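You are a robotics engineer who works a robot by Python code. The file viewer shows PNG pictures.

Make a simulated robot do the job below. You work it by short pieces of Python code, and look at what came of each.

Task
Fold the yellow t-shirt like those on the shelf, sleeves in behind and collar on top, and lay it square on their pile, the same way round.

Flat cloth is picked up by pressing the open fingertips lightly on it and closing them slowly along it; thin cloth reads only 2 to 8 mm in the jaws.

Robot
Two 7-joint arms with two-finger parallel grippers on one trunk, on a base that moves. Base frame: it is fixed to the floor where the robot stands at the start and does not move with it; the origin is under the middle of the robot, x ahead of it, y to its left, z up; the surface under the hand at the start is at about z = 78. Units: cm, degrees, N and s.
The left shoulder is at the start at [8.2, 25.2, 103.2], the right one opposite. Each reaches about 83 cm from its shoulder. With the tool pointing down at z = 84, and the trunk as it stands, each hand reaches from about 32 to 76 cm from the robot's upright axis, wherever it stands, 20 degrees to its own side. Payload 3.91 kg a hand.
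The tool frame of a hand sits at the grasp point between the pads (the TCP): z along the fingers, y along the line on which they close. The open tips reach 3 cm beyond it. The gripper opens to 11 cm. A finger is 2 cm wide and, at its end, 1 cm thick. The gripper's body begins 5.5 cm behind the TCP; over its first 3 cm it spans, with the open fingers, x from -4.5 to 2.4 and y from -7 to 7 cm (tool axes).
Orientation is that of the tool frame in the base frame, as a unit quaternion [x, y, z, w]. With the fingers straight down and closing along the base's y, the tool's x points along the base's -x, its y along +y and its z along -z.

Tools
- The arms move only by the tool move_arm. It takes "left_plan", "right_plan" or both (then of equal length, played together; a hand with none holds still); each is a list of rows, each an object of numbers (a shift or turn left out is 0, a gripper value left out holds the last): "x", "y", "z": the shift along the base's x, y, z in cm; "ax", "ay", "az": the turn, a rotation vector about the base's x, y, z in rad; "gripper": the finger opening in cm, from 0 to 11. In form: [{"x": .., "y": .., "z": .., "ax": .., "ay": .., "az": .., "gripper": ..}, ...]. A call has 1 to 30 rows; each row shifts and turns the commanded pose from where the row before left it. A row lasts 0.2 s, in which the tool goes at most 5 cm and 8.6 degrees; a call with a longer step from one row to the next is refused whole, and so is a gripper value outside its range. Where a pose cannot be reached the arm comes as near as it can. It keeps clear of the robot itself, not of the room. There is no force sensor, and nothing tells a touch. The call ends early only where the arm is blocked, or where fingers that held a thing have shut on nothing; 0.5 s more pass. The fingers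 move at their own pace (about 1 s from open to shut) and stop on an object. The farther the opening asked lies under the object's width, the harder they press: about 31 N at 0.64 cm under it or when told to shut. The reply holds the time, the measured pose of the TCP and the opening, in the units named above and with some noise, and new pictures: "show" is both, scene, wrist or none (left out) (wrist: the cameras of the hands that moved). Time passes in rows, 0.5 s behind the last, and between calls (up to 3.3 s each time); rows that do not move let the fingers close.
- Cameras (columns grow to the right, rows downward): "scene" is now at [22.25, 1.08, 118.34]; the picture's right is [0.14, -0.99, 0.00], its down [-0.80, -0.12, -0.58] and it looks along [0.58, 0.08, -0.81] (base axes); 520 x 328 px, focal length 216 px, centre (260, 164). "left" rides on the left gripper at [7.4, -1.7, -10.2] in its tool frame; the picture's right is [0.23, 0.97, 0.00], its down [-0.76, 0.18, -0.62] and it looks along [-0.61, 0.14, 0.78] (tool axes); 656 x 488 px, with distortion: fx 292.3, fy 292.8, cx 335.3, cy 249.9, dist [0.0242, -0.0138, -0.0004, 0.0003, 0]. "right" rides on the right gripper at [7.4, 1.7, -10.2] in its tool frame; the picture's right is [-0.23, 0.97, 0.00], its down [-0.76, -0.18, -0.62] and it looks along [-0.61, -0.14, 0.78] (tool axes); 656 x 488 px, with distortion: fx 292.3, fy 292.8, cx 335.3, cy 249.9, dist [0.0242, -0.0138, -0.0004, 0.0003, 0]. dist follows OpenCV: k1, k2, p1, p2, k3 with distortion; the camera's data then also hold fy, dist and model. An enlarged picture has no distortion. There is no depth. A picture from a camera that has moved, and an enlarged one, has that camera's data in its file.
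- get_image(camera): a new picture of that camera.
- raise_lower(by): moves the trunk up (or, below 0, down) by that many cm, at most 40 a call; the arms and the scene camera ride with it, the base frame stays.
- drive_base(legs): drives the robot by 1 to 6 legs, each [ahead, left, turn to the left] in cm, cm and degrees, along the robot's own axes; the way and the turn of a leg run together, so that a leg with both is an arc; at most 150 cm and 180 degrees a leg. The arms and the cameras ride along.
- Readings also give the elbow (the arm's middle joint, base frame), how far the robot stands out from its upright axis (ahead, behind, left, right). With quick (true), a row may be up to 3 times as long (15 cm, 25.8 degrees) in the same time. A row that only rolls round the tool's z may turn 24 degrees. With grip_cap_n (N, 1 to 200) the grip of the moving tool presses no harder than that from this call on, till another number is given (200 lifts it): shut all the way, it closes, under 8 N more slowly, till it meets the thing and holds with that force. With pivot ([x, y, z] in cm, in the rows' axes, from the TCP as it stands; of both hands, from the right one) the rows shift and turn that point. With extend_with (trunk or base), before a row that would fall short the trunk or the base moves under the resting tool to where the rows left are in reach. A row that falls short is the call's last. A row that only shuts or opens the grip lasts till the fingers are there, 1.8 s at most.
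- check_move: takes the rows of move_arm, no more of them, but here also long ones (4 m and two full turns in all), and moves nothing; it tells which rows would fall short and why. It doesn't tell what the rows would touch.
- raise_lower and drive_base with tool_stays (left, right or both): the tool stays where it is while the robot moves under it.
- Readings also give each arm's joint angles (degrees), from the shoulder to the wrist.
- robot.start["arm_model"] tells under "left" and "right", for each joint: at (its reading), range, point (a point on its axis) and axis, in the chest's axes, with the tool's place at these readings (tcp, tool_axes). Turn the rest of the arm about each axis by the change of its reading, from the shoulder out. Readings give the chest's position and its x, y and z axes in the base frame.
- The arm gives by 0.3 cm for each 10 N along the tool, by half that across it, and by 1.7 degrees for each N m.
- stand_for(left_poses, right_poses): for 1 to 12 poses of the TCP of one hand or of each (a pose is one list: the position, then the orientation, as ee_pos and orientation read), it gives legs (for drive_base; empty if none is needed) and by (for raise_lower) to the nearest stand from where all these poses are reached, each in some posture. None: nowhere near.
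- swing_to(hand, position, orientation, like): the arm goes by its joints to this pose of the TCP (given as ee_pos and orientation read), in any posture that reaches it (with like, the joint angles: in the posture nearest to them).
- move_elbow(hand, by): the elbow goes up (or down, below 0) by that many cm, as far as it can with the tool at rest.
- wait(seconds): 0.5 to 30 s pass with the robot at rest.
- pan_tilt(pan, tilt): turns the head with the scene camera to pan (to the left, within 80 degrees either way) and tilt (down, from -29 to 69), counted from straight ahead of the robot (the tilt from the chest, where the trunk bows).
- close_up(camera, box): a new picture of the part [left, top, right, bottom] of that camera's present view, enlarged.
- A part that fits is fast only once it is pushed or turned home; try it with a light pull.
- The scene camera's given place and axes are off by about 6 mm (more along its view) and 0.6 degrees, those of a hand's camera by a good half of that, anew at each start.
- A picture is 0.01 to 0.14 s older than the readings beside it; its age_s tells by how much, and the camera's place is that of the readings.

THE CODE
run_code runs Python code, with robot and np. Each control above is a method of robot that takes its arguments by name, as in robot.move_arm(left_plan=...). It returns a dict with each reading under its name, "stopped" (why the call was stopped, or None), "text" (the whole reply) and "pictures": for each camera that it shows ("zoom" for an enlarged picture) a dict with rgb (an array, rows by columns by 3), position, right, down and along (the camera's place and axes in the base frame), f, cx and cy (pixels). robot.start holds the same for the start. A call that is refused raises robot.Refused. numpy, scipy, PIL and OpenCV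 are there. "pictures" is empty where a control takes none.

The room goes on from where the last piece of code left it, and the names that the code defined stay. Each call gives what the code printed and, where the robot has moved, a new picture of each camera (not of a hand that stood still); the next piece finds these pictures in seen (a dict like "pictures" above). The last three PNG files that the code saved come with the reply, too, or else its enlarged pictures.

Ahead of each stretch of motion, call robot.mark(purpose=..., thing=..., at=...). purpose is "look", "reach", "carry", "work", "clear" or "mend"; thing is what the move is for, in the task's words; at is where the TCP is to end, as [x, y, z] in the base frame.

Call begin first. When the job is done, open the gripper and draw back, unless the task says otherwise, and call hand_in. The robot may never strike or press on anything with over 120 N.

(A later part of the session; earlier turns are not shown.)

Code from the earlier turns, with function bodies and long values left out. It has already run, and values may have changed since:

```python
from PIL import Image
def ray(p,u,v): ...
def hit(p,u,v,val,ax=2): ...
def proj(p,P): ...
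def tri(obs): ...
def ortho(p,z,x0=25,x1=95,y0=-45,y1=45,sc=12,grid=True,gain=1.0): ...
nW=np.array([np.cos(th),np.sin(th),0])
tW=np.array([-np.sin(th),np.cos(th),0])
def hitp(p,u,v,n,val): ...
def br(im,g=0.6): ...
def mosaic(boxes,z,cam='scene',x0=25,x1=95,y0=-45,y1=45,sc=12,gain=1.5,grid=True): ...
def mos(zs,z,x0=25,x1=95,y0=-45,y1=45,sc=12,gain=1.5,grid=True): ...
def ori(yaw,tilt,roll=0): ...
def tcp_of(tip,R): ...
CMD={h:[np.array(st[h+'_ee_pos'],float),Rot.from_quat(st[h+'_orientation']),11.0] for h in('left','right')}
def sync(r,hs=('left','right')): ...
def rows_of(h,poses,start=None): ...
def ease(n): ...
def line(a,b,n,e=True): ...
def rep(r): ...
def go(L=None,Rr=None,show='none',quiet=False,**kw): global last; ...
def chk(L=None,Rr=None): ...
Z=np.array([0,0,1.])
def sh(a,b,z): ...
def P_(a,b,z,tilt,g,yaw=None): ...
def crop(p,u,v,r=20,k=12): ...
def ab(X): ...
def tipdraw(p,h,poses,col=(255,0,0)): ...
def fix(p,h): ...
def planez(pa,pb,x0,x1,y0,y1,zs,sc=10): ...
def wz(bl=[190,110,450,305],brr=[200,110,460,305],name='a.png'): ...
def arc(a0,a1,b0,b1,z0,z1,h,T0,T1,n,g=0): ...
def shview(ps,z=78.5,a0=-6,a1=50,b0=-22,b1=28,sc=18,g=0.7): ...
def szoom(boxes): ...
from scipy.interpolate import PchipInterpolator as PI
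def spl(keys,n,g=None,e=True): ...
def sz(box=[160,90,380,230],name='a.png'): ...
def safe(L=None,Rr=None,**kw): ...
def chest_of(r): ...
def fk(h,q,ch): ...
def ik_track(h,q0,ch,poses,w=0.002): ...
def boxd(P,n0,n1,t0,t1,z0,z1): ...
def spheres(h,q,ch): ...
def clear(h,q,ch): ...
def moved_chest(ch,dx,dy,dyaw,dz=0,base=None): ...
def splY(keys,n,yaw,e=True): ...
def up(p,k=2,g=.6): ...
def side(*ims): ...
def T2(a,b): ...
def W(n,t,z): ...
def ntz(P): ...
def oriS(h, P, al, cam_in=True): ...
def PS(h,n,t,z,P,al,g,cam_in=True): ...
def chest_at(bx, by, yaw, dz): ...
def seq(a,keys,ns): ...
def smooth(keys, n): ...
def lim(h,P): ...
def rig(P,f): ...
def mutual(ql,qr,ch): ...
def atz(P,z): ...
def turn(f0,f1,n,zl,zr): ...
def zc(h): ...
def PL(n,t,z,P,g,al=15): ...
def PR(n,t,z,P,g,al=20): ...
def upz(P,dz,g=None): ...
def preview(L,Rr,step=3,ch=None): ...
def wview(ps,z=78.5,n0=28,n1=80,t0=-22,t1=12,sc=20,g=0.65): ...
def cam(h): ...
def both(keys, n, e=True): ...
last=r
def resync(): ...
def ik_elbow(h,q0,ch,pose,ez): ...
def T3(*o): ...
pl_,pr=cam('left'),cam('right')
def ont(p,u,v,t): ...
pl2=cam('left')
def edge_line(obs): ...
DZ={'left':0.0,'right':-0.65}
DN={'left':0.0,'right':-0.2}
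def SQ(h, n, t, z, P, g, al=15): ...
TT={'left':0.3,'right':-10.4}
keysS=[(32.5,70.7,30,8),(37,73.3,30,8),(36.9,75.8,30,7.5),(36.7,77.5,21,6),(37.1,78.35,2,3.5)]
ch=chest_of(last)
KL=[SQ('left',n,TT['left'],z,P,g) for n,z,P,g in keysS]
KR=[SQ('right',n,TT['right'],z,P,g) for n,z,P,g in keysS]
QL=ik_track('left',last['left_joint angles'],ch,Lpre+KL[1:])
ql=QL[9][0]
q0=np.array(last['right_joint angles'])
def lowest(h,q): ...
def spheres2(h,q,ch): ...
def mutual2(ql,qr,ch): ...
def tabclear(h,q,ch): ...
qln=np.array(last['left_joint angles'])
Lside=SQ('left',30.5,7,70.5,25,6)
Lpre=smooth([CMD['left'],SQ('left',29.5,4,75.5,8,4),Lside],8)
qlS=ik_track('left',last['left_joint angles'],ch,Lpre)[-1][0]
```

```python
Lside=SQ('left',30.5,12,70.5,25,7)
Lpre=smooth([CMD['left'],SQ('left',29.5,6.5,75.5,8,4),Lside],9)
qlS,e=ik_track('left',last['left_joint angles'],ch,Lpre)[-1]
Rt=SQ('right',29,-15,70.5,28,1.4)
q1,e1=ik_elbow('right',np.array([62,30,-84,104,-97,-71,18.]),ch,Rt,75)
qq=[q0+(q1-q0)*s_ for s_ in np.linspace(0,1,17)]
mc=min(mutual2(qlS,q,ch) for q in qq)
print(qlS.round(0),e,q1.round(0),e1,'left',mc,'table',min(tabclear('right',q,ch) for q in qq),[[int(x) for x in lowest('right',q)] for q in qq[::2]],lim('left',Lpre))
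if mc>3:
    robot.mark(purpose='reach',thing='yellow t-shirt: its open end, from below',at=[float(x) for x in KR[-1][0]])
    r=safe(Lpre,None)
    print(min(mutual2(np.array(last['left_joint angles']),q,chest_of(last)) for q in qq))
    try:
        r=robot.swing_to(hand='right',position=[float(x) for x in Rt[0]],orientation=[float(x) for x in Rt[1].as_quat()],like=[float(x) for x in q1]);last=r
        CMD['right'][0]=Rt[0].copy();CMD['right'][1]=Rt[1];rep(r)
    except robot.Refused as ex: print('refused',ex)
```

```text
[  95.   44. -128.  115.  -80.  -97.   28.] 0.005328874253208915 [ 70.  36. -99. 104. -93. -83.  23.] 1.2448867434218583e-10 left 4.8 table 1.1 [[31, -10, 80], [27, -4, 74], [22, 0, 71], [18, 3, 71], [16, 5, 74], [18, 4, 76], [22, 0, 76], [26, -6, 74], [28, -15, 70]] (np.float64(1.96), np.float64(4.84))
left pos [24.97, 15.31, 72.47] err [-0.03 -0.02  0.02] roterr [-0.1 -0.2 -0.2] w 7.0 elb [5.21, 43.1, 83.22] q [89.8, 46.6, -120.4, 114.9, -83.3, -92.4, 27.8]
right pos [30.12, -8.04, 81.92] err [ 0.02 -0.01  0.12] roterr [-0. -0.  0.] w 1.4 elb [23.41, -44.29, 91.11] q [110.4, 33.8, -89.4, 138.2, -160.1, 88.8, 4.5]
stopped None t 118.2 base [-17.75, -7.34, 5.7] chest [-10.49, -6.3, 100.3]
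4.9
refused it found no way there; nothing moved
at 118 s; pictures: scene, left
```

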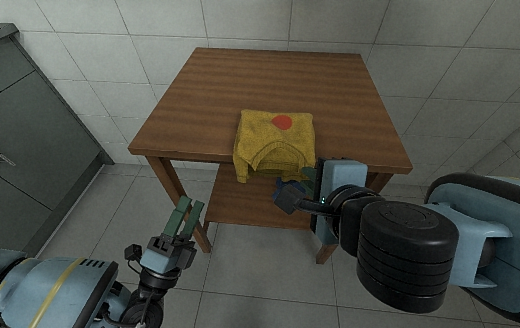

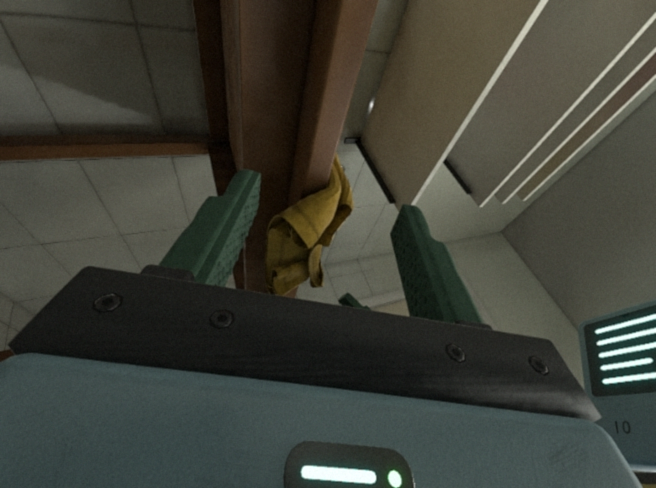

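```python
ch=chest_of(last);q0=np.array(last['right_joint angles']);qlS=np.array(last['left_joint angles'])
def swing_eval(q1):
    qq=[q0+(q1-q0)*s_ for s_ in np.linspace(0,1,17)];Ps=np.array([fk('right',q,ch)[0] for q in qq])
    A,B=Ps[0],Ps[-1];d=B-A;s_=np.clip((Ps-A)@d/(d@d),0,1);dev=np.linalg.norm(Ps-(A+s_[:,None]*d),axis=1).max()
    return round(dev,1),round(min(A[2],B[2])-Ps[:,2].min(),1),min(mutual2(qlS,q,ch) for q in qq),min(tabclear('right',q,ch) for q in qq[1:])
cands=[]
for n,t,z,P in((29,-15,70.5,28),(30,-11,70.5,28),(30,-11,70.5,15),(29,-12,72,5),(29,-18,70.5,15),(28,-22,72,10)):
    for ez in(67.5,69,72):
        pose=SQ('right',n,t,z,P,1.4);q1,e=ik_elbow('right',np.array([62,30,-84,104,-97,-71,18.]),ch,pose,ez)
        ev=swing_eval(q1);cands.append((pose,q1,ev));print(len(cands)-1,(n,t,z,P,ez),q1.round(0),round(e,2),[float(x) for x in ev])
```

```text
0 (29, -15, 70.5, 28, 67.5) [  26.   21.  -40.  104. -136.  -43.   43.] 0.0 [15.3, 0.0, 5.3, 0.5]
1 (29, -15, 70.5, 28, 69) [  36.   30.  -55.  104. -119.  -53.   32.] 0.0 [16.1, 0.0, 5.0, 0.7]
2 (29, -15, 70.5, 28, 72) [  54.   36.  -79.  104. -103.  -69.   25.] 0.0 [17.3, 0.0, 4.8, 0.9]
3 (30, -11, 70.5, 28, 67.5) [  37.   23.  -55.  100. -121.  -51.   30.] 0.0 [16.8, 0.0, 3.7, 0.6]
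4 (30, -11, 70.5, 28, 69) [  47.   27.  -68.  100. -110.  -60.   24.] 0.0 [17.1, 0.0, 3.2, 0.8]
5 (30, -11, 70.5, 28, 72) [ 62.  30. -88. 100. -97. -75.  21.] 0.0 [18.1, 0.0, 3.3, 1.0]
6 (30, -11, 70.5, 15, 67.5) [  33.   23.  -51.  111. -100.  -40.   12.] 0.0 [18.8, 0.0, 3.8, 1.3]
7 (30, -11, 70.5, 15, 69) [ 43.  29. -64. 111. -92. -52.  11.] 0.0 [18.9, 0.0, 4.2, 1.4]
8 (30, -11, 70.5, 15, 72) [ 59.  33. -83. 111. -83. -67.  11.] 0.0 [19.5, 0.0, 4.3, 1.5]
9 (29, -12, 72, 5, 67.5) [ 26.  21. -44. 123. -75. -34. -13.] 0.0 [21.9, 0.0, 5.2, 2.1]
10 (29, -12, 72, 5, 69) [ 37.  30. -57. 123. -73. -48.  -7.] 0.0 [21.2, 0.0, 5.5, 2.0]
11 (29, -12, 72, 5, 72) [ 54.  36. -76. 123. -69. -63.  -1.] 0.0 [21.1, 0.0, 5.8, 2.1]
12 (29, -18, 70.5, 15, 67.5) [  12.    9.  -19.  116. -159.  -15.   65.] 0.0 [13.8, 0.0, 6.8, 0.6]
13 (29, -18, 70.5, 15, 69) [  21.   27.  -36.  116. -111.  -31.   26.] 0.0 [16.0, 0.0, 5.8, 1.1]
14 (29, -18, 70.5, 15, 72) [ 38.  40. -59. 116. -94. -51.  19.] 0.0 [16.9, 0.0, 6.6, 1.3]
15 (28, -22, 72, 10, 67.5) [   7.   11.  -12.  125. -163.   -6.   74.] 0.01 [12.2, 0.0, 8.4, 1.1]
16 (28, -22, 72, 10, 69) [   7.   11.  -12.  125. -163.   -6.   74.] 0.0 [12.2, 0.0, 8.4, 1.1]
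17 (28, -22, 72, 10, 72) [ 19.  37. -35. 125. -93. -33.  16.] 0.0 [16.0, 0.0, 7.8, 1.5]
at 118 s; pictures: none, as the robot has not moved
```

```python
for i in(14,1,13,17):
    Rt,q1,ev=cands[i]
    try:
        r=robot.swing_to(hand='right',position=[float(x) for x in Rt[0]],orientation=[float(x) for x in Rt[1].as_quat()],like=[float(x) for x in q1]);last=r
        CMD['right'][0]=Rt[0].copy();CMD['right'][1]=Rt[1];print(i);rep(r);break
    except robot.Refused as ex: print(i,'refused',ex)
```

```text
14 refused it found no way there; nothing moved
1 refused it found no way there; nothing moved
13 refused it found no way there; nothing moved
17
left pos [24.99, 15.33, 72.49] err [-0.01 -0.    0.04] roterr [-0.1 -0.2 -0.2] w 7.0 elb [5.2, 43.21, 83.2] q [89.8, 46.6, -120.4, 115.0, -83.2, -92.4, 27.8]
right pos [26.98, -20.22, 71.49] err [ 0.02 -0.02 -0.05] roterr [ 0.  -0.1  0.1] w 1.4 elb [-10.61, -50.09, 71.9] q [18.4, 36.3, -33.7, 125.1, -94.0, -31.6, 16.5]
stopped None t 122.3 base [-17.75, -7.34, 5.7] chest [-10.48, -6.3, 100.28]
at 122 s; pictures: scene, right
```

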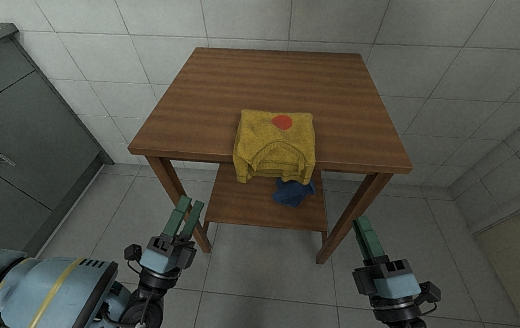

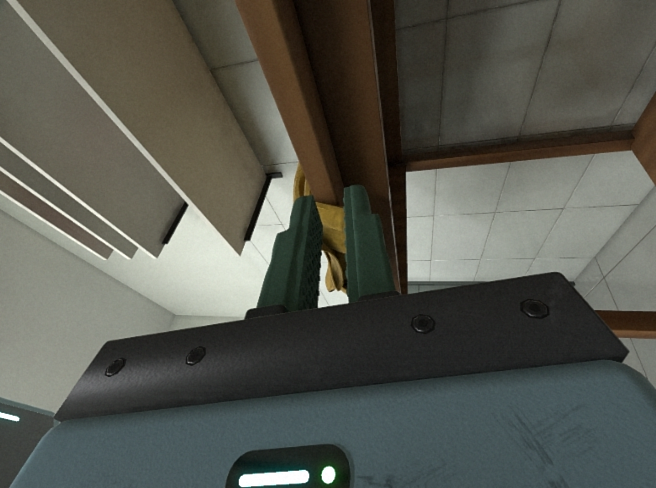

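```python
L=line(CMD['left'],KL[0],8);Rr=line(CMD['right'],KR[0],8)
print(lim('left',L),lim('right',Rr));preview(L+KL[1:],Rr+KR[1:],3)
r=safe(L,Rr)
a,b=wz([160,50,500,305],[160,50,500,305])
c=sz([215,95,335,200],name='b.png')
```

```text
(np.float64(1.93), np.float64(0.82)) (np.float64(1.95), np.float64(3.26))
0 [  90.   45. -120.  115.  -83.  -93.   27.] 0.0 54.2 shelf 0 | [ 20.  35. -35. 124. -96. -32.  17.] 0.0 57.0 shelf 8 | 28.7
3 [  88.   37. -117.  111.  -81.  -94.   22.] 0.0 53.4 shelf 0 | [  28.   28.  -43.  116. -110.  -38.   23.] 0.0 57.1 shelf 8 | 18.7
6 [  87.   29. -115.  106.  -80.  -94.   19.] 0.0 53.1 shelf 0 | [  35.   22.  -50.  105. -121.  -45.   28.] 0.0 57.2 shelf 8 | 8.7
9 [  94.   29. -111.  108.  -74.  -89.   18.] 0.0 49.6 shelf 0 | [  41.   18.  -46.  107. -115.  -37.   23.] 0.0 50.6 shelf 8 | 7.0
11 [ 100.   34. -103.  125.  -37.  -82.    9.] 0.0 43.2 shelf 7 | [ 50.  22. -50. 124. -44. -49. -30.] 0.1 43.8 shelf 8 | 7.0
left pos [27.75, 3.85, 72.73] err [ 0.   -0.    0.01] roterr [0.2 0.1 0.2] w 7.81 elb [10.2, 34.1, 78.59] q [86.8, 27.4, -114.4, 104.8, -79.9, -93.8, 17.8]
right pos [28.77, -8.36, 72.1] err [0.01 0.   0.03] roterr [-0.1 -0.1 -0.1] w 8.01 elb [-3.49, -40.29, 67.12] q [36.3, 20.3, -50.7, 103.5, -122.8, -45.8, 28.3]
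stopped None t 124.4 base [-17.75, -7.34, 5.7] chest [-10.49, -6.3, 100.3]
at 124 s; pictures: scene, right, left, a.png, b.png
```

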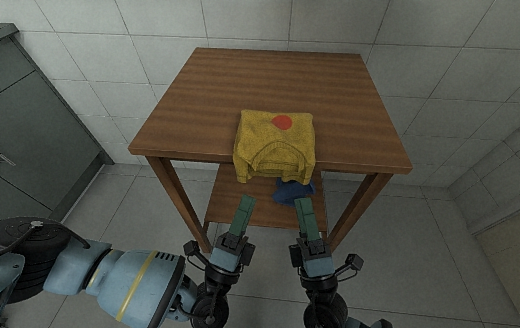

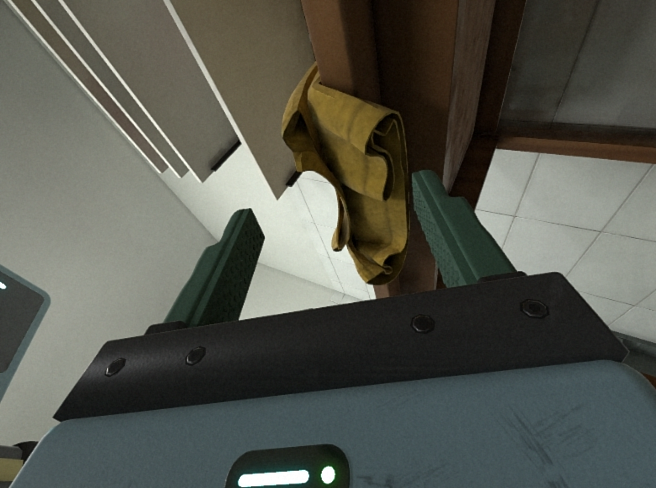

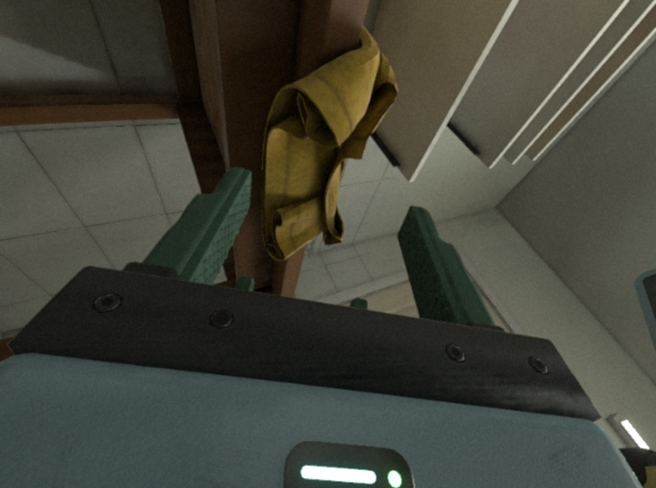

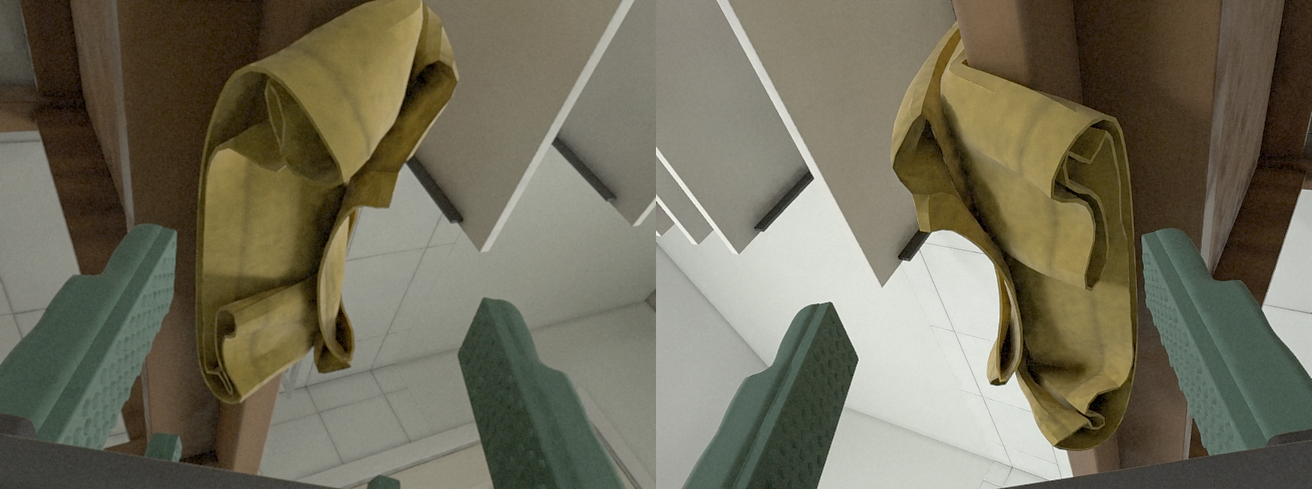

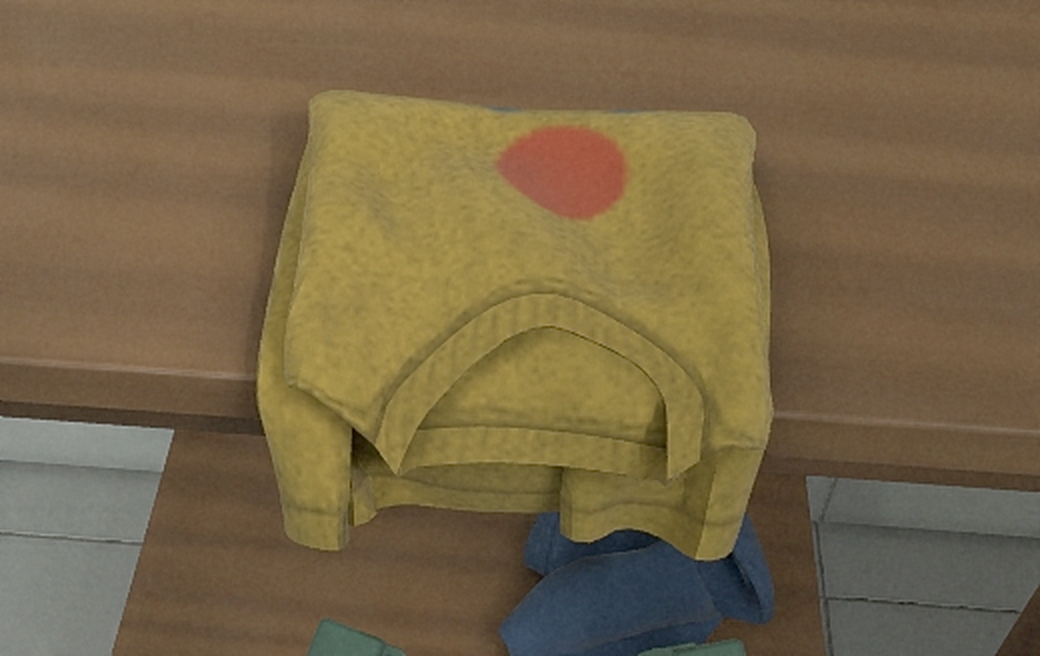

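```python
af=fix(a,'left');bf=fix(b,'right');pl3,pr3=cam('left'),cam('right')
print('collar tip L',T3((af,390,207),(bf,993-656,382)),'R',T3((af,322,371),(bf,920-656,230)))
print('hem fold corner L',T3((af,242,68),(bf,1075-656,448)),'R',T3((af,225,402),(bf,1110-656,118)))
print('flap corner R',T3((af,219,308),(bf,1089-656,288)))
print('left lower edge',edge_line([(pl_,247,100),(pl2,286,40),(pl3,302,20)]))
print('right cam',ntz(pr3['position']))
for z in(75.3,75.6): print('R lower edge at z',z,ntz(hit(bf,1076-656,40,z)))
print('L lower edge',ntz(hit(af,265,20,76.2)),'apron',ntz(hit(af,120,60,76.2)))
print('R top edge',ntz(hit(bf,953-656,5,77.6)),'L',ntz(hit(pl3,368,5,78.3)))
print('hem mid R', [ntz(hitp(bf,1136-656,235,tW,t)) for t in(-9,-10.5)],'L',[ntz(hitp(af,203,170,tW,t)) for t in(1,-.5)])
```

```text
collar tip L (array([33.79,  0.24, 77.9 ]), array([0.19, 0.19])) R (array([33.83, -9.04, 78.  ]), array([0.29, 0.29]))
hem fold corner L (array([34.09,  4.3 , 73.45]), array([0.6, 0.6])) R (array([ 35.85, -11.91,  73.03]), array([0.97, 0.97]))
flap corner R (array([35.72, -5.37, 73.25]), array([0.11, 0.11]))
left lower edge (array([39.19, 75.73]), array([ 0.18, -0.25,  0.1 ]))
right cam [ 21.83 -20.89  66.46]
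R lower edge at z 75.3 [ 41.49 -11.52  75.3 ]
R lower edge at z 75.6 [ 42.16 -11.2   75.6 ]
L lower edge [40.53  2.62 76.2 ] apron [ 63.13 -10.21  76.2 ]
R top edge [ 37.95 -14.24  77.6 ] L [37.44  6.64 78.3 ]
hem mid R [array([34.95, -9.  , 71.01]), array([ 33.3 , -10.5 ,  70.44])] L [array([35.31,  1.  , 72.41]), array([37.34, -0.5 , 73.14])]
at 124 s; pictures: none, as the robot has not moved
```

```python
def scoop(keys,n,e=True,TTs=None):
    K=np.array(keys,float);f=PI(np.linspace(0,1,len(K)),K,axis=0);ts=ease(n) if e else np.arange(1,n+1)/n
    T_=TTs or TT
    return [[SQ(h,f(x)[0],T_[h],f(x)[1],f(x)[2],max(0,f(x)[3])) for x in ts] for h in('left','right')]
TT={'left':0.6,'right':-9.9}
L,Rr=scoop([(32.5,70.7,30,8),(35.3,70.6,30,8.6),(38.0,72.4,30,9)],6)
r=safe(L,Rr)
a,b=wz([160,50,500,305],[160,50,500,305])
```

```text
left pos [32.95, 4.63, 74.85] err [ 0.01 -0.04  0.  ] roterr [0.1 0.1 0.1] w 8.93 elb [11.71, 34.38, 80.69] q [91.4, 27.9, -111.2, 101.9, -75.2, -88.5, 21.7]
right pos [33.98, -7.36, 74.18] err [ 0.04 -0.02 -0.02] roterr [-0.  -0.1 -0.1] w 9.1 elb [-0.01, -38.29, 67.1] q [42.6, 17.2, -48.0, 100.1, -119.1, -40.8, 28.0]
stopped None t 126.2 base [-17.75, -7.34, 5.7] chest [-10.49, -6.31, 100.35]
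at 126 s; pictures: scene, right, left, a.png
```

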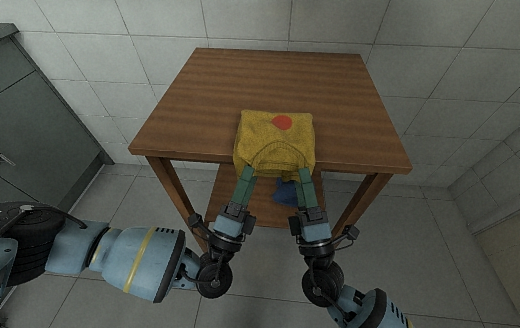

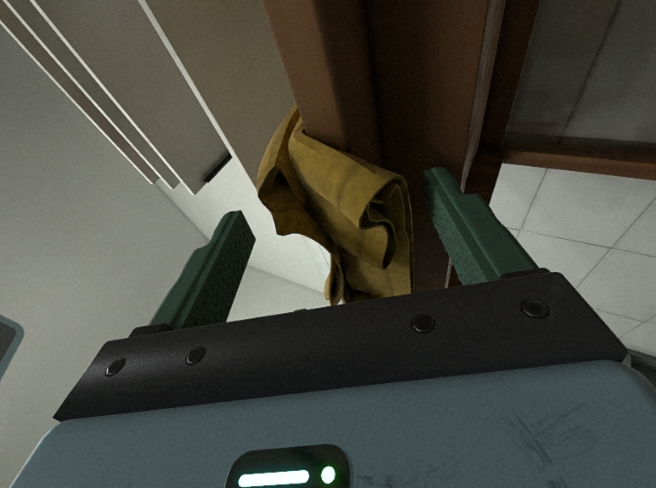

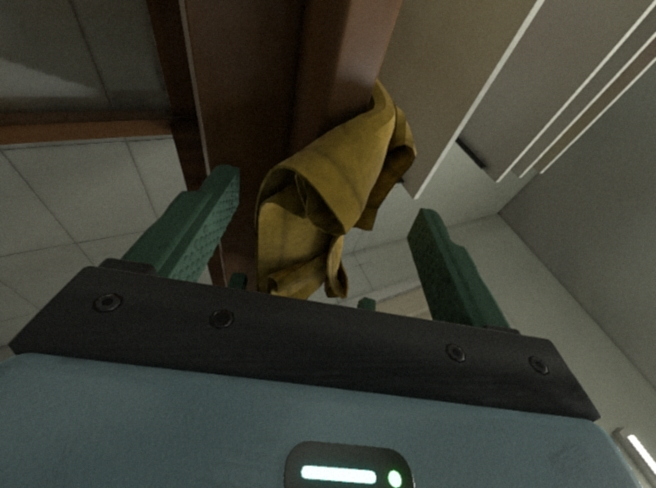

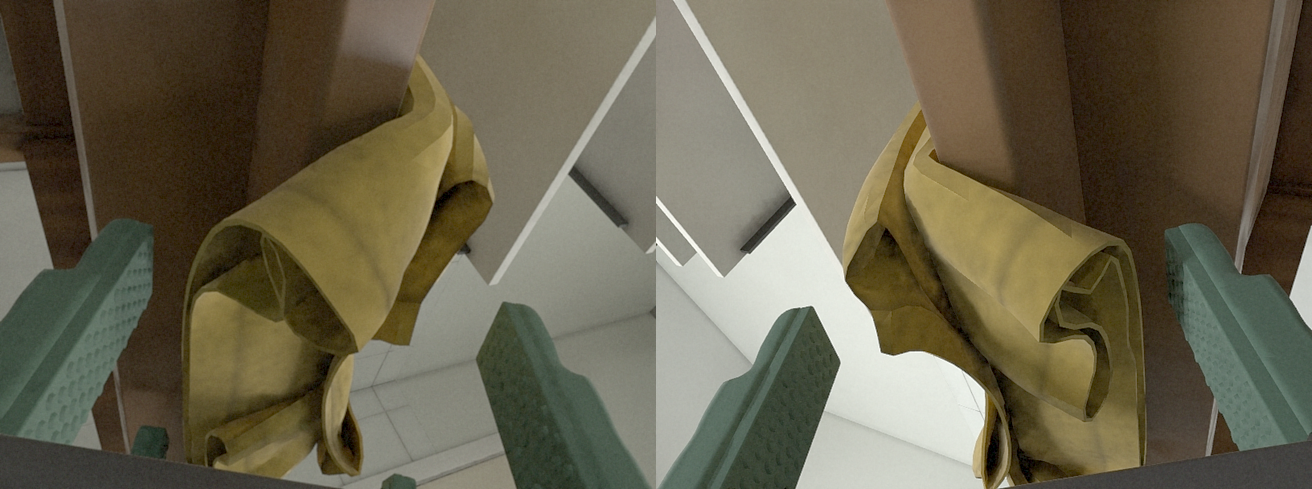

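```python
L,Rr=scoop([(38.0,72.4,30,9),(37.4,74.3,30,8.5),(36.5,75.9,27,7.5),(36.4,77.5,17,6),(36.7,78.4,5,4.6)],13)
print(lim('left',L),lim('right',Rr))
r=safe(L,Rr)
a,b=wz([180,70,480,295],[180,70,480,295])
c=sz([215,95,335,200],name='b.png')
```

```text
(np.float64(0.73), np.float64(4.41)) (np.float64(0.73), np.float64(4.41))
left pos [33.27, 4.66, 80.45] err [-0.04 -0.05  0.01] roterr [-0.1  0.1 -0.2] w 4.54 elb [12.32, 37.89, 85.11] q [98.8, 34.6, -102.7, 125.4, -41.3, -81.6, 8.2]
right pos [34.31, -7.31, 79.84] err [ 0.   -0.    0.05] roterr [ 0.1 -0.  -0.2] w 4.54 elb [-2.0, -35.48, 66.21] q [38.9, 11.4, -38.7, 123.9, -44.1, -36.7, -44.1]
stopped None t 129.7 base [-17.75, -7.34, 5.7] chest [-10.45, -6.3, 100.27]
at 130 s; pictures: scene, right, left, a.png, b.png
```

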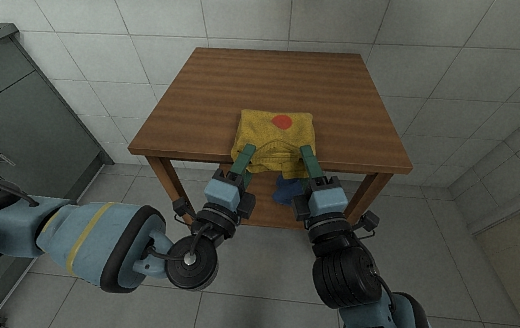

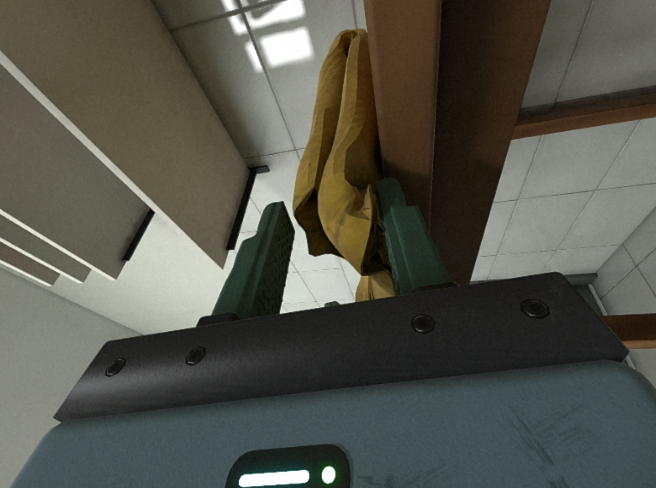

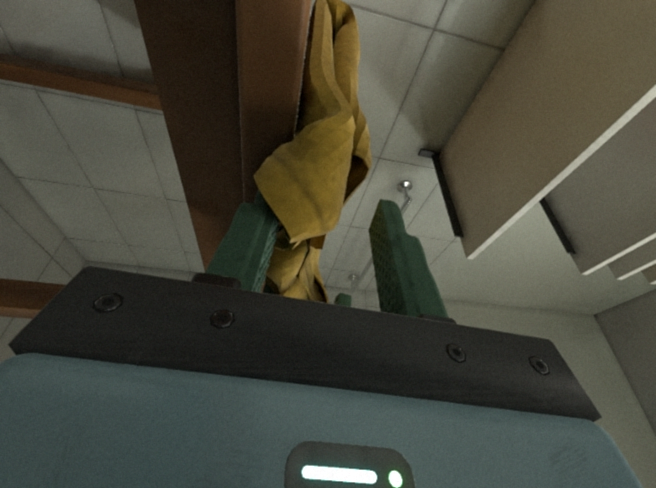

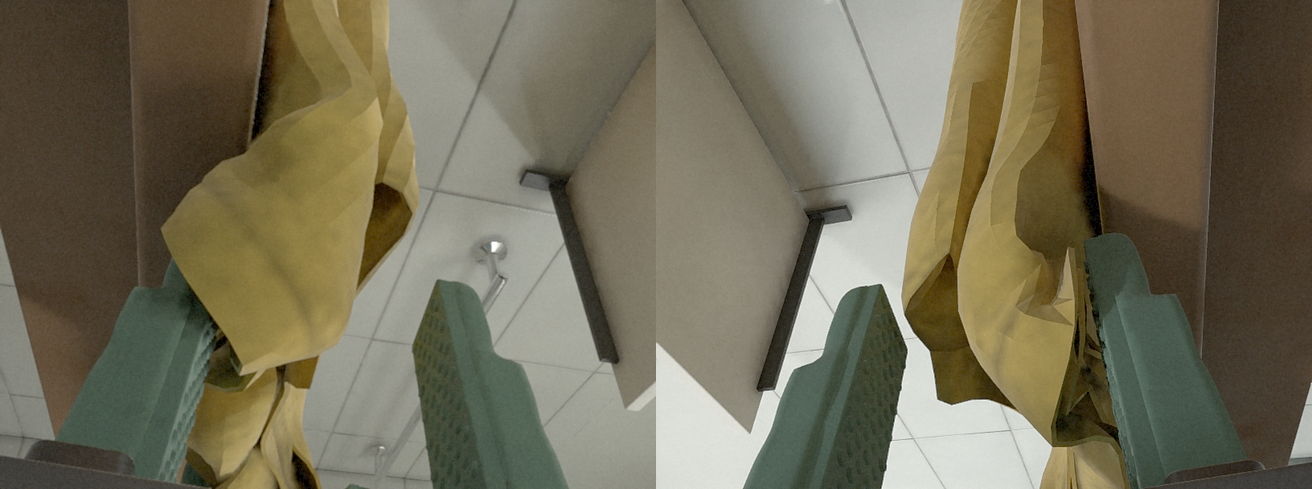

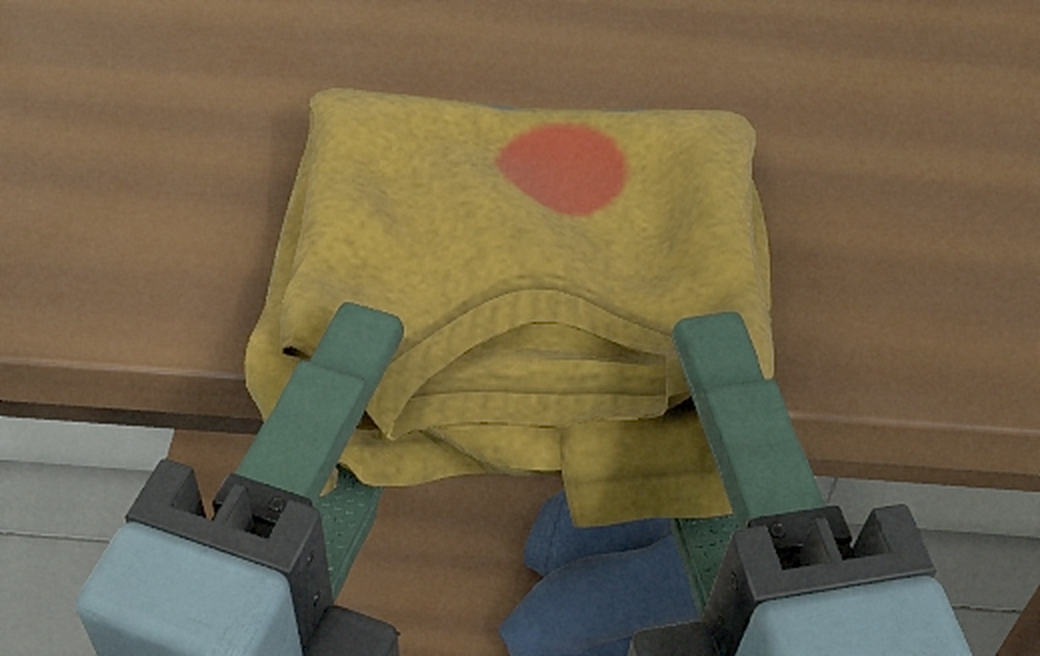

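```python
a,b=wz([220,130,380,310],[290,130,440,310])
Image.fromarray(np.hstack([up(a,1.3,.5),up(b,1.3,.5)])).save('a.png')
c=sz([232,135,322,192],name='b.png')
```

```text
at 135 s; pictures: a.png, b.png
```

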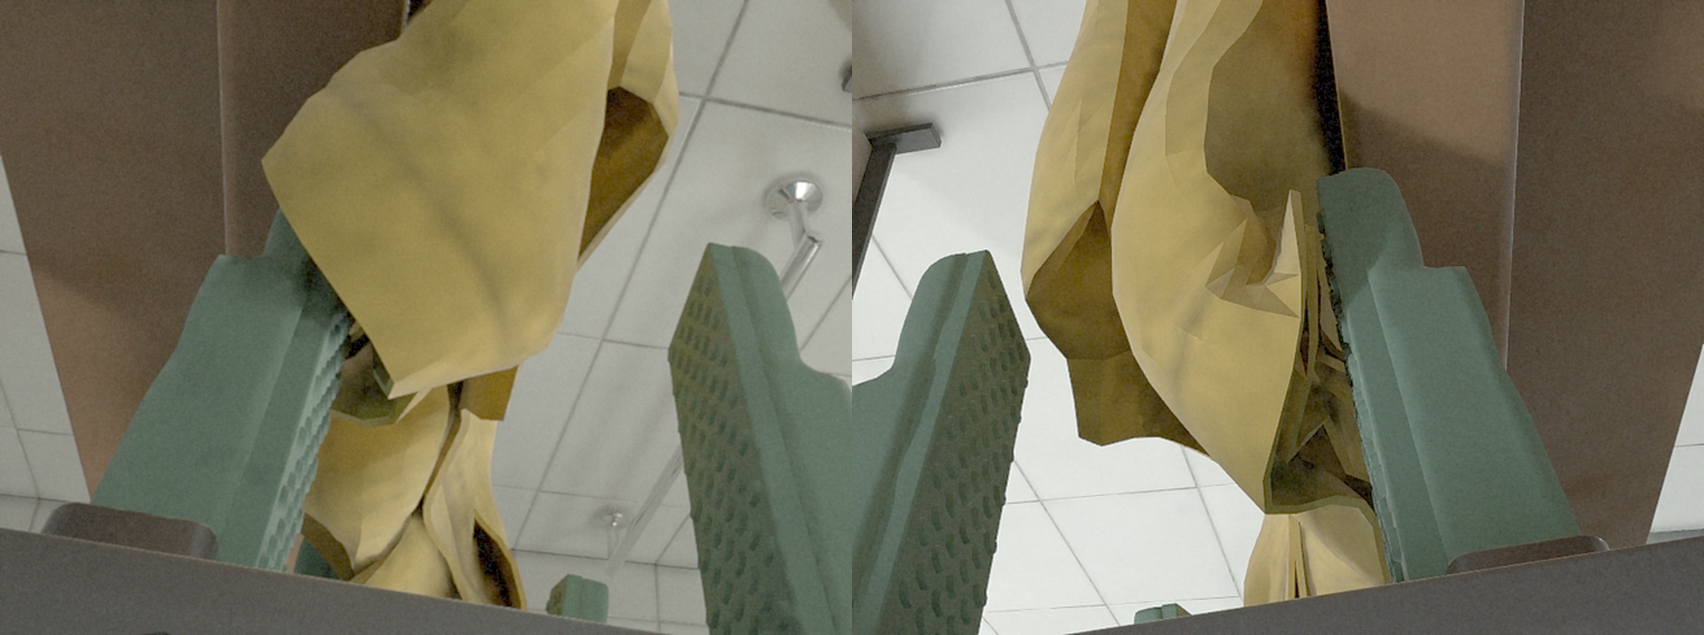

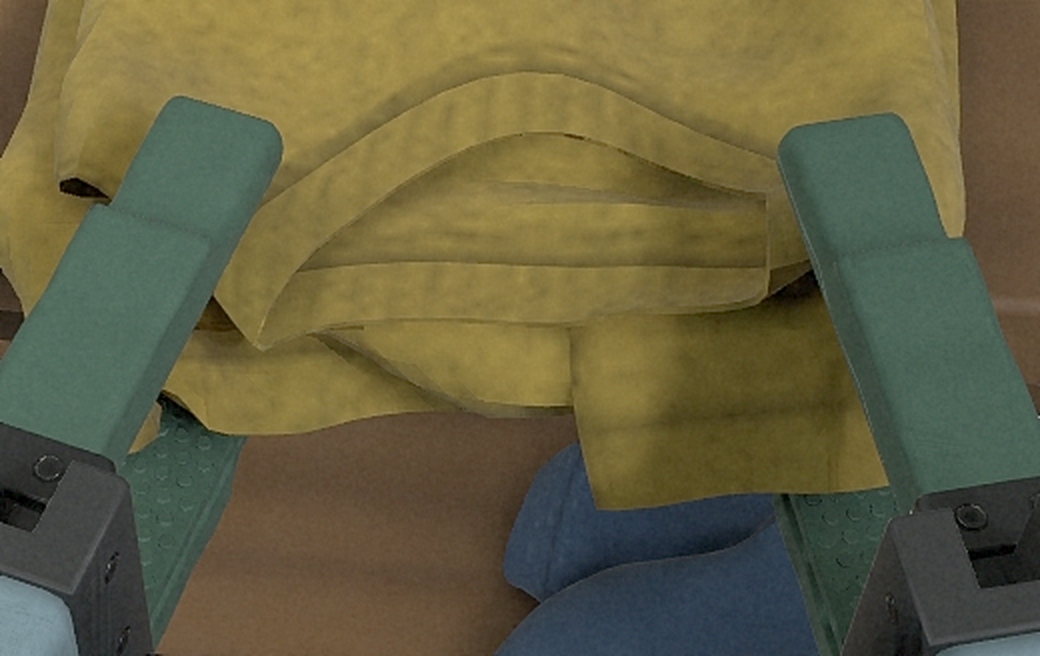

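```python
robot.mark(purpose='mend',thing='yellow t-shirt: untuck the hem and scoop it again',at=[float(x) for x in SQ('right',36.8,TT['right'],78.4,2,3)[0]])
L,Rr=scoop([(36.7,78.4,5,4.6),(34.4,77.3,5,6),(34.8,74.9,5,8),(35.9,72.9,5,10),(36.8,71.3,5,11)],12)
print(lim('left',L),lim('right',Rr))
r=safe(L,Rr)
a,b=wz([160,50,500,305],[160,50,500,305])
c=sz([225,125,330,195],name='b.png')
```

```text
(np.float64(0.83), np.float64(0.0)) (np.float64(0.83), np.float64(0.0))
left pos [33.21, 4.67, 76.55] err [ 0.08 -0.02  0.02] roterr [-0.1 -0.3 -0.2] w 10.92 elb [11.82, 37.3, 83.49] q [95.8, 33.4, -105.6, 120.1, -46.7, -81.1, 12.6]
right pos [34.16, -7.29, 75.91] err [0.03 0.03 0.03] roterr [-0.  -0.1 -0.1] w 11.0 elb [-4.8, -34.81, 65.9] q [34.1, 9.5, -36.3, 118.8, -51.9, -28.8, -38.3]
stopped None t 138.3 base [-17.75, -7.34, 5.7] chest [-10.45, -6.3, 100.24]
at 139 s; pictures: scene, right, left, a.png, b.png
```

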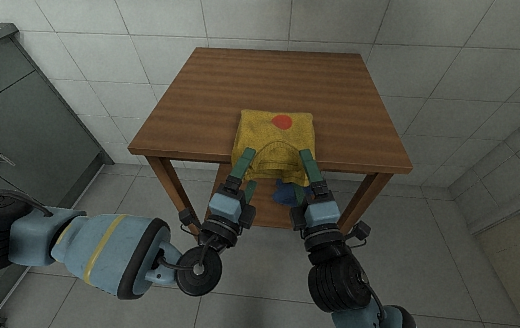

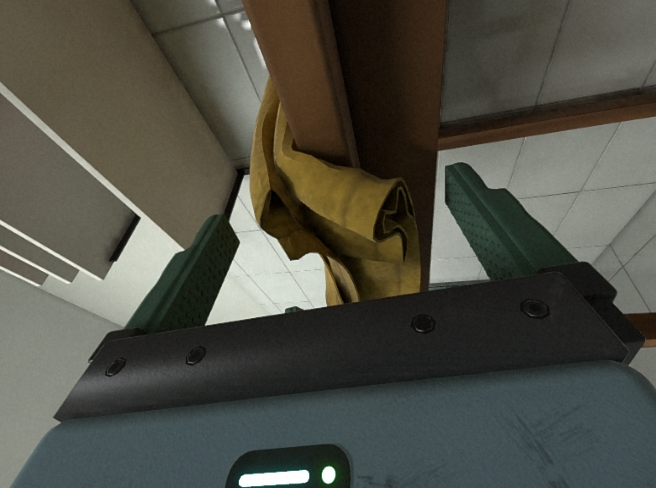

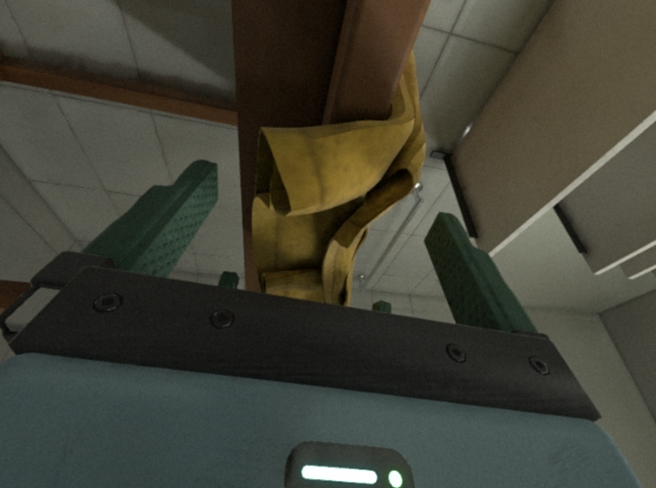

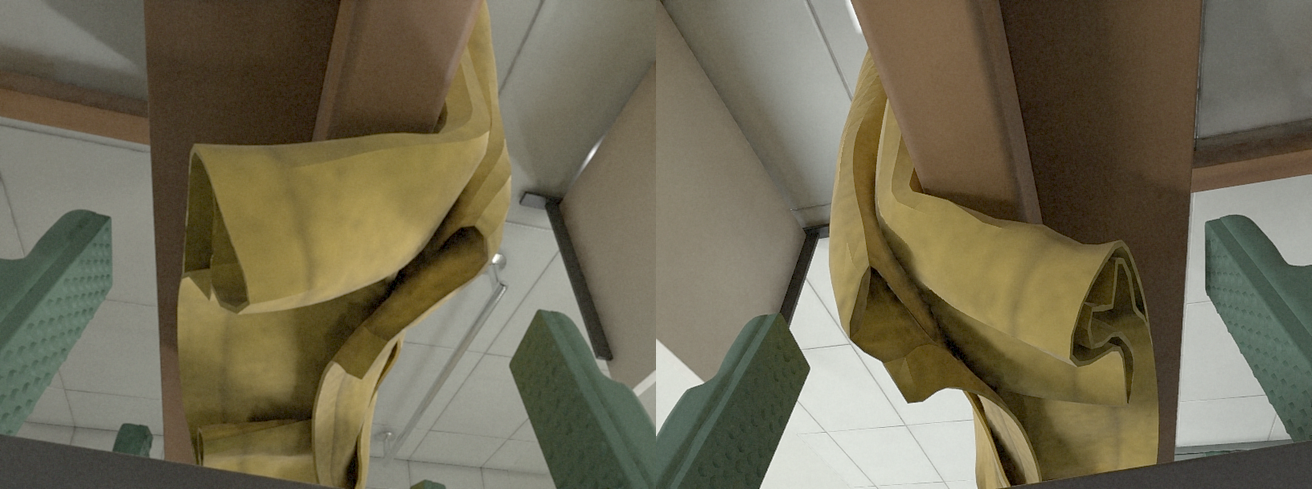

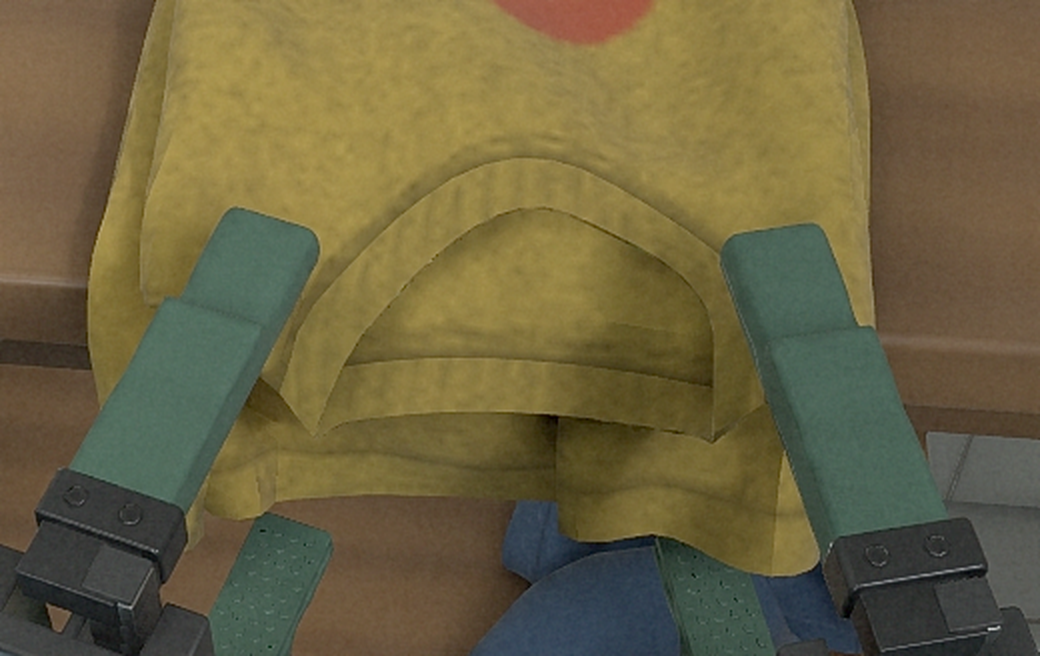

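```python
af=fix(a,'left');bf=fix(b,'right')
print('hem end',edge_line([(af,183,330),(c,400/2,499/2)]),edge_line([(af,183,330),(pl3,263,160)]),edge_line([(bf,1157-656,400),(pr3,409,180)]))
print('apron junction',edge_line([(af,322,70),(pl3,301,30)]),edge_line([(bf,1025-656,130),(pr3,378,30)]))
print('top edge',edge_line([(af,465,30),(pl3,368,5)]),edge_line([(bf,880-656,70),(pr3,305,20)]))
```

```text
hem end (array([35.69, 73.25]), array([0., 0.])) (array([37.38, 73.05]), array([0., 0.])) (array([36.63, 71.59]), array([-0.,  0.]))
apron junction (array([39.9 , 75.95]), array([-0., -0.])) (array([40.82, 74.76]), array([-0., -0.]))
top edge (array([37.12, 78.08]), array([0., 0.])) (array([36.96, 76.97]), array([-0., -0.]))
at 139 s; pictures: none, as the robot has not moved
```

```python
L,Rr=scoop([(36.8,71.3,5,11),(39.2,71.7,1,11),(39.3,73.7,0,10.5),(37.0,74.9,0,9.5),(36.1,76.2,0,8)],14)
print(lim('left',L),lim('right',Rr))
r=safe(L,Rr)
a,b=wz([160,70,460,295],[200,70,500,295])
c=sz([225,125,330,195],name='b.png')
```

```text
(np.float64(1.14), np.float64(1.13)) (np.float64(1.14), np.float64(1.13))
left pos [32.92, 4.66, 80.23] err [ 0.02 -0.01  0.03] roterr [ 0.3 -0.1 -0.1] w 7.95 elb [12.41, 38.1, 85.49] q [99.5, 35.0, -101.6, 127.7, -35.1, -82.0, 6.5]
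right pos [33.85, -7.36, 79.53] err [-0.05 -0.01 -0.02] roterr [ 0.1  0.2 -0.1] w 7.98 elb [-1.0, -36.11, 66.41] q [40.6, 12.7, -40.4, 126.5, -37.3, -44.1, -47.4]
stopped None t 142.1 base [-17.75, -7.34, 5.7] chest [-10.47, -6.29, 100.21]
at 142 s; pictures: scene, right, left, a.png, b.png
```

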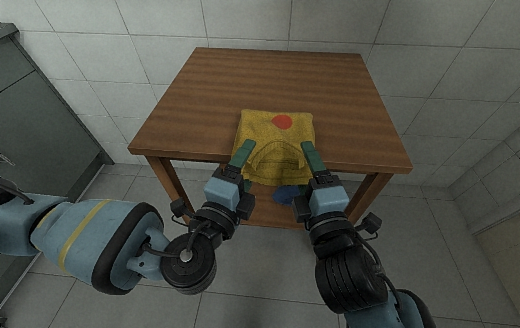

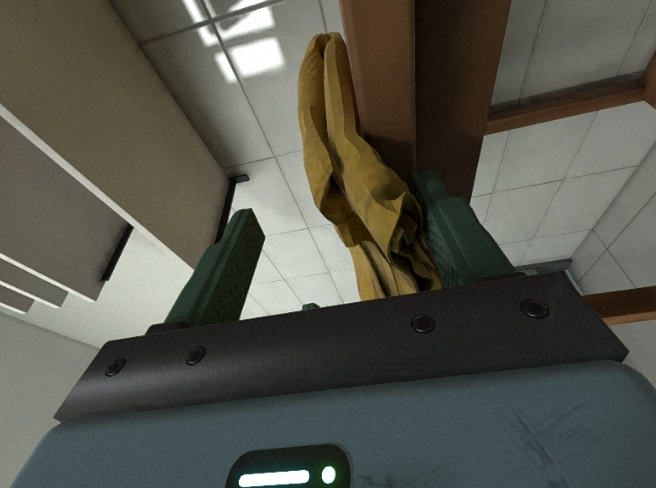

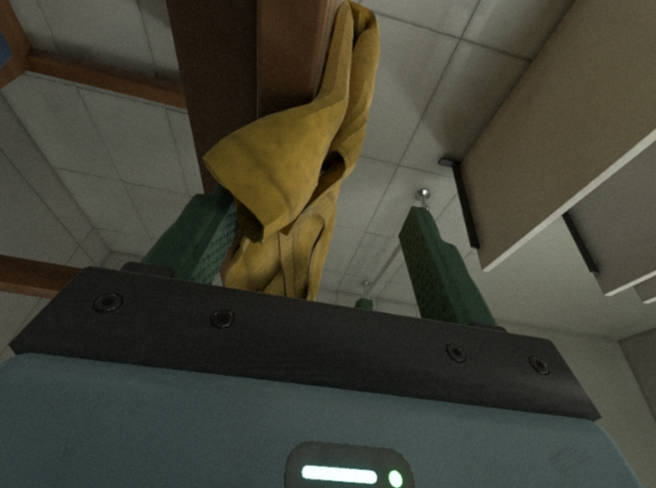

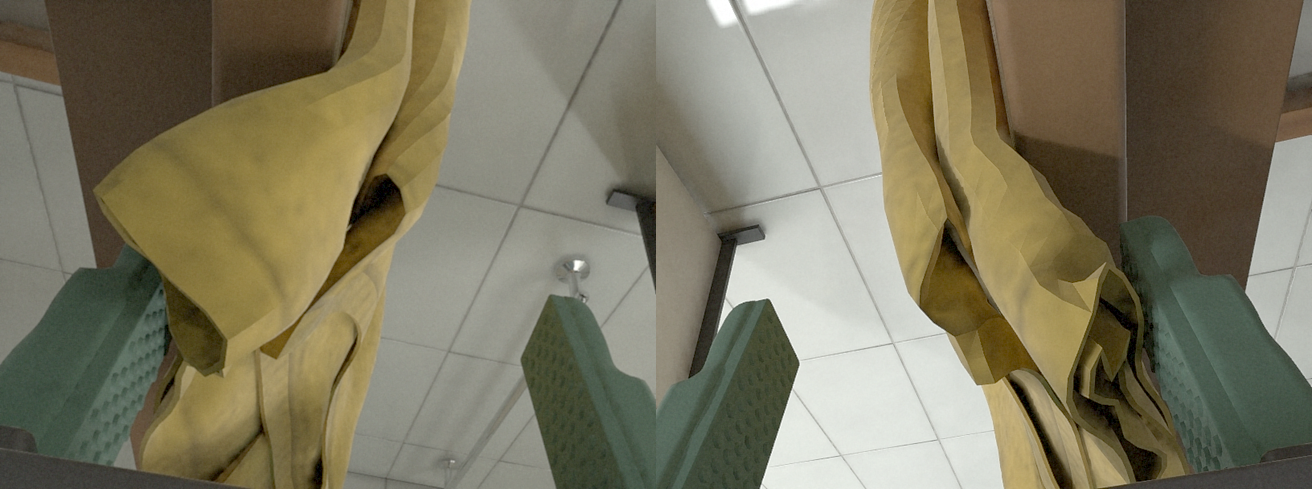

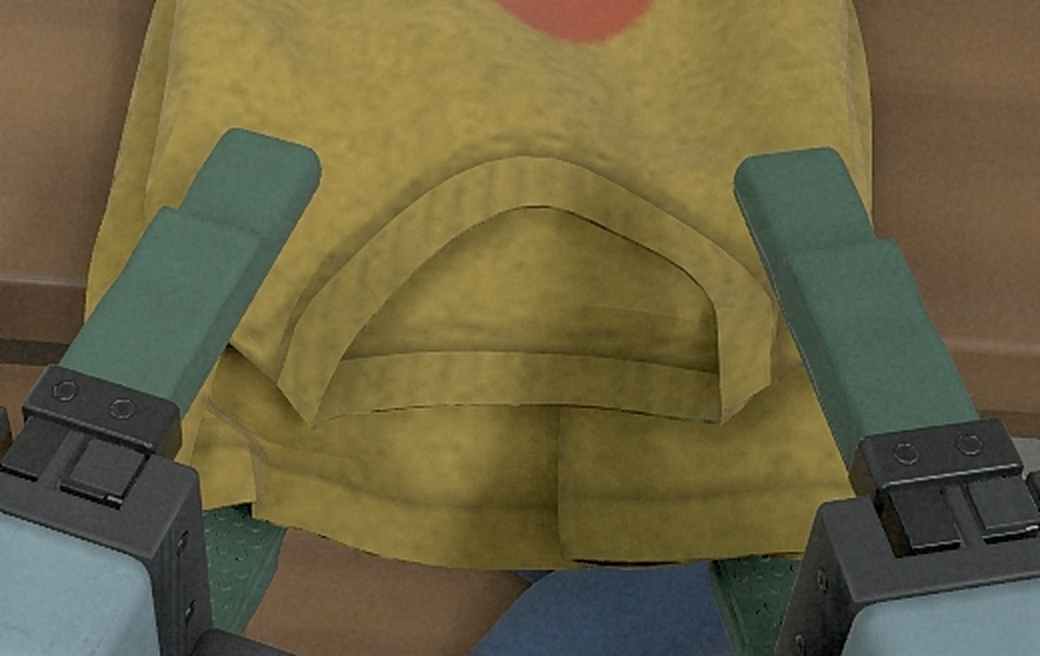

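```python
print(ntz(hit(c,255/2,510/2,76.3)),ntz(hit(c,750/2,560/2,76.3)),ntz(hit(c,312/2,425/2,78.3)),ntz(hit(c,722/2,420/2,78.3)))
L,Rr=scoop([(36.1,76.2,0,8),(35.9,77.4,0,6),(36.1,78.4,0,4)],7,TTs={'left':0.8,'right':-10.0})
r=safe(L,Rr)
a,b=wz([200,90,440,270],[220,90,460,270])
c=sz([225,125,330,195],name='b.png')
```

```text
[32.84  0.31 76.3 ] [ 32.45 -11.1   76.3 ] [33.89 -0.94 78.3 ] [ 34.87 -10.25  78.3 ]
left pos [32.89, 4.9, 80.42] err [0.01 0.03 0.02] roterr [ 0.2 -0.1 -0.1] w 4.06 elb [12.2, 38.38, 85.61] q [99.6, 35.5, -101.4, 128.1, -34.9, -81.8, 6.4]
right pos [33.85, -7.46, 79.85] err [-0.06 -0.01  0.1 ] roterr [-0.   0.1 -0.1] w 3.98 elb [-0.91, -36.2, 66.39] q [40.9, 12.8, -40.3, 126.9, -36.7, -44.6, -47.8]
stopped None t 144.3 base [-17.75, -7.34, 5.7] chest [-10.47, -6.29, 100.21]
at 144 s; pictures: scene, right, left, a.png, b.png
```

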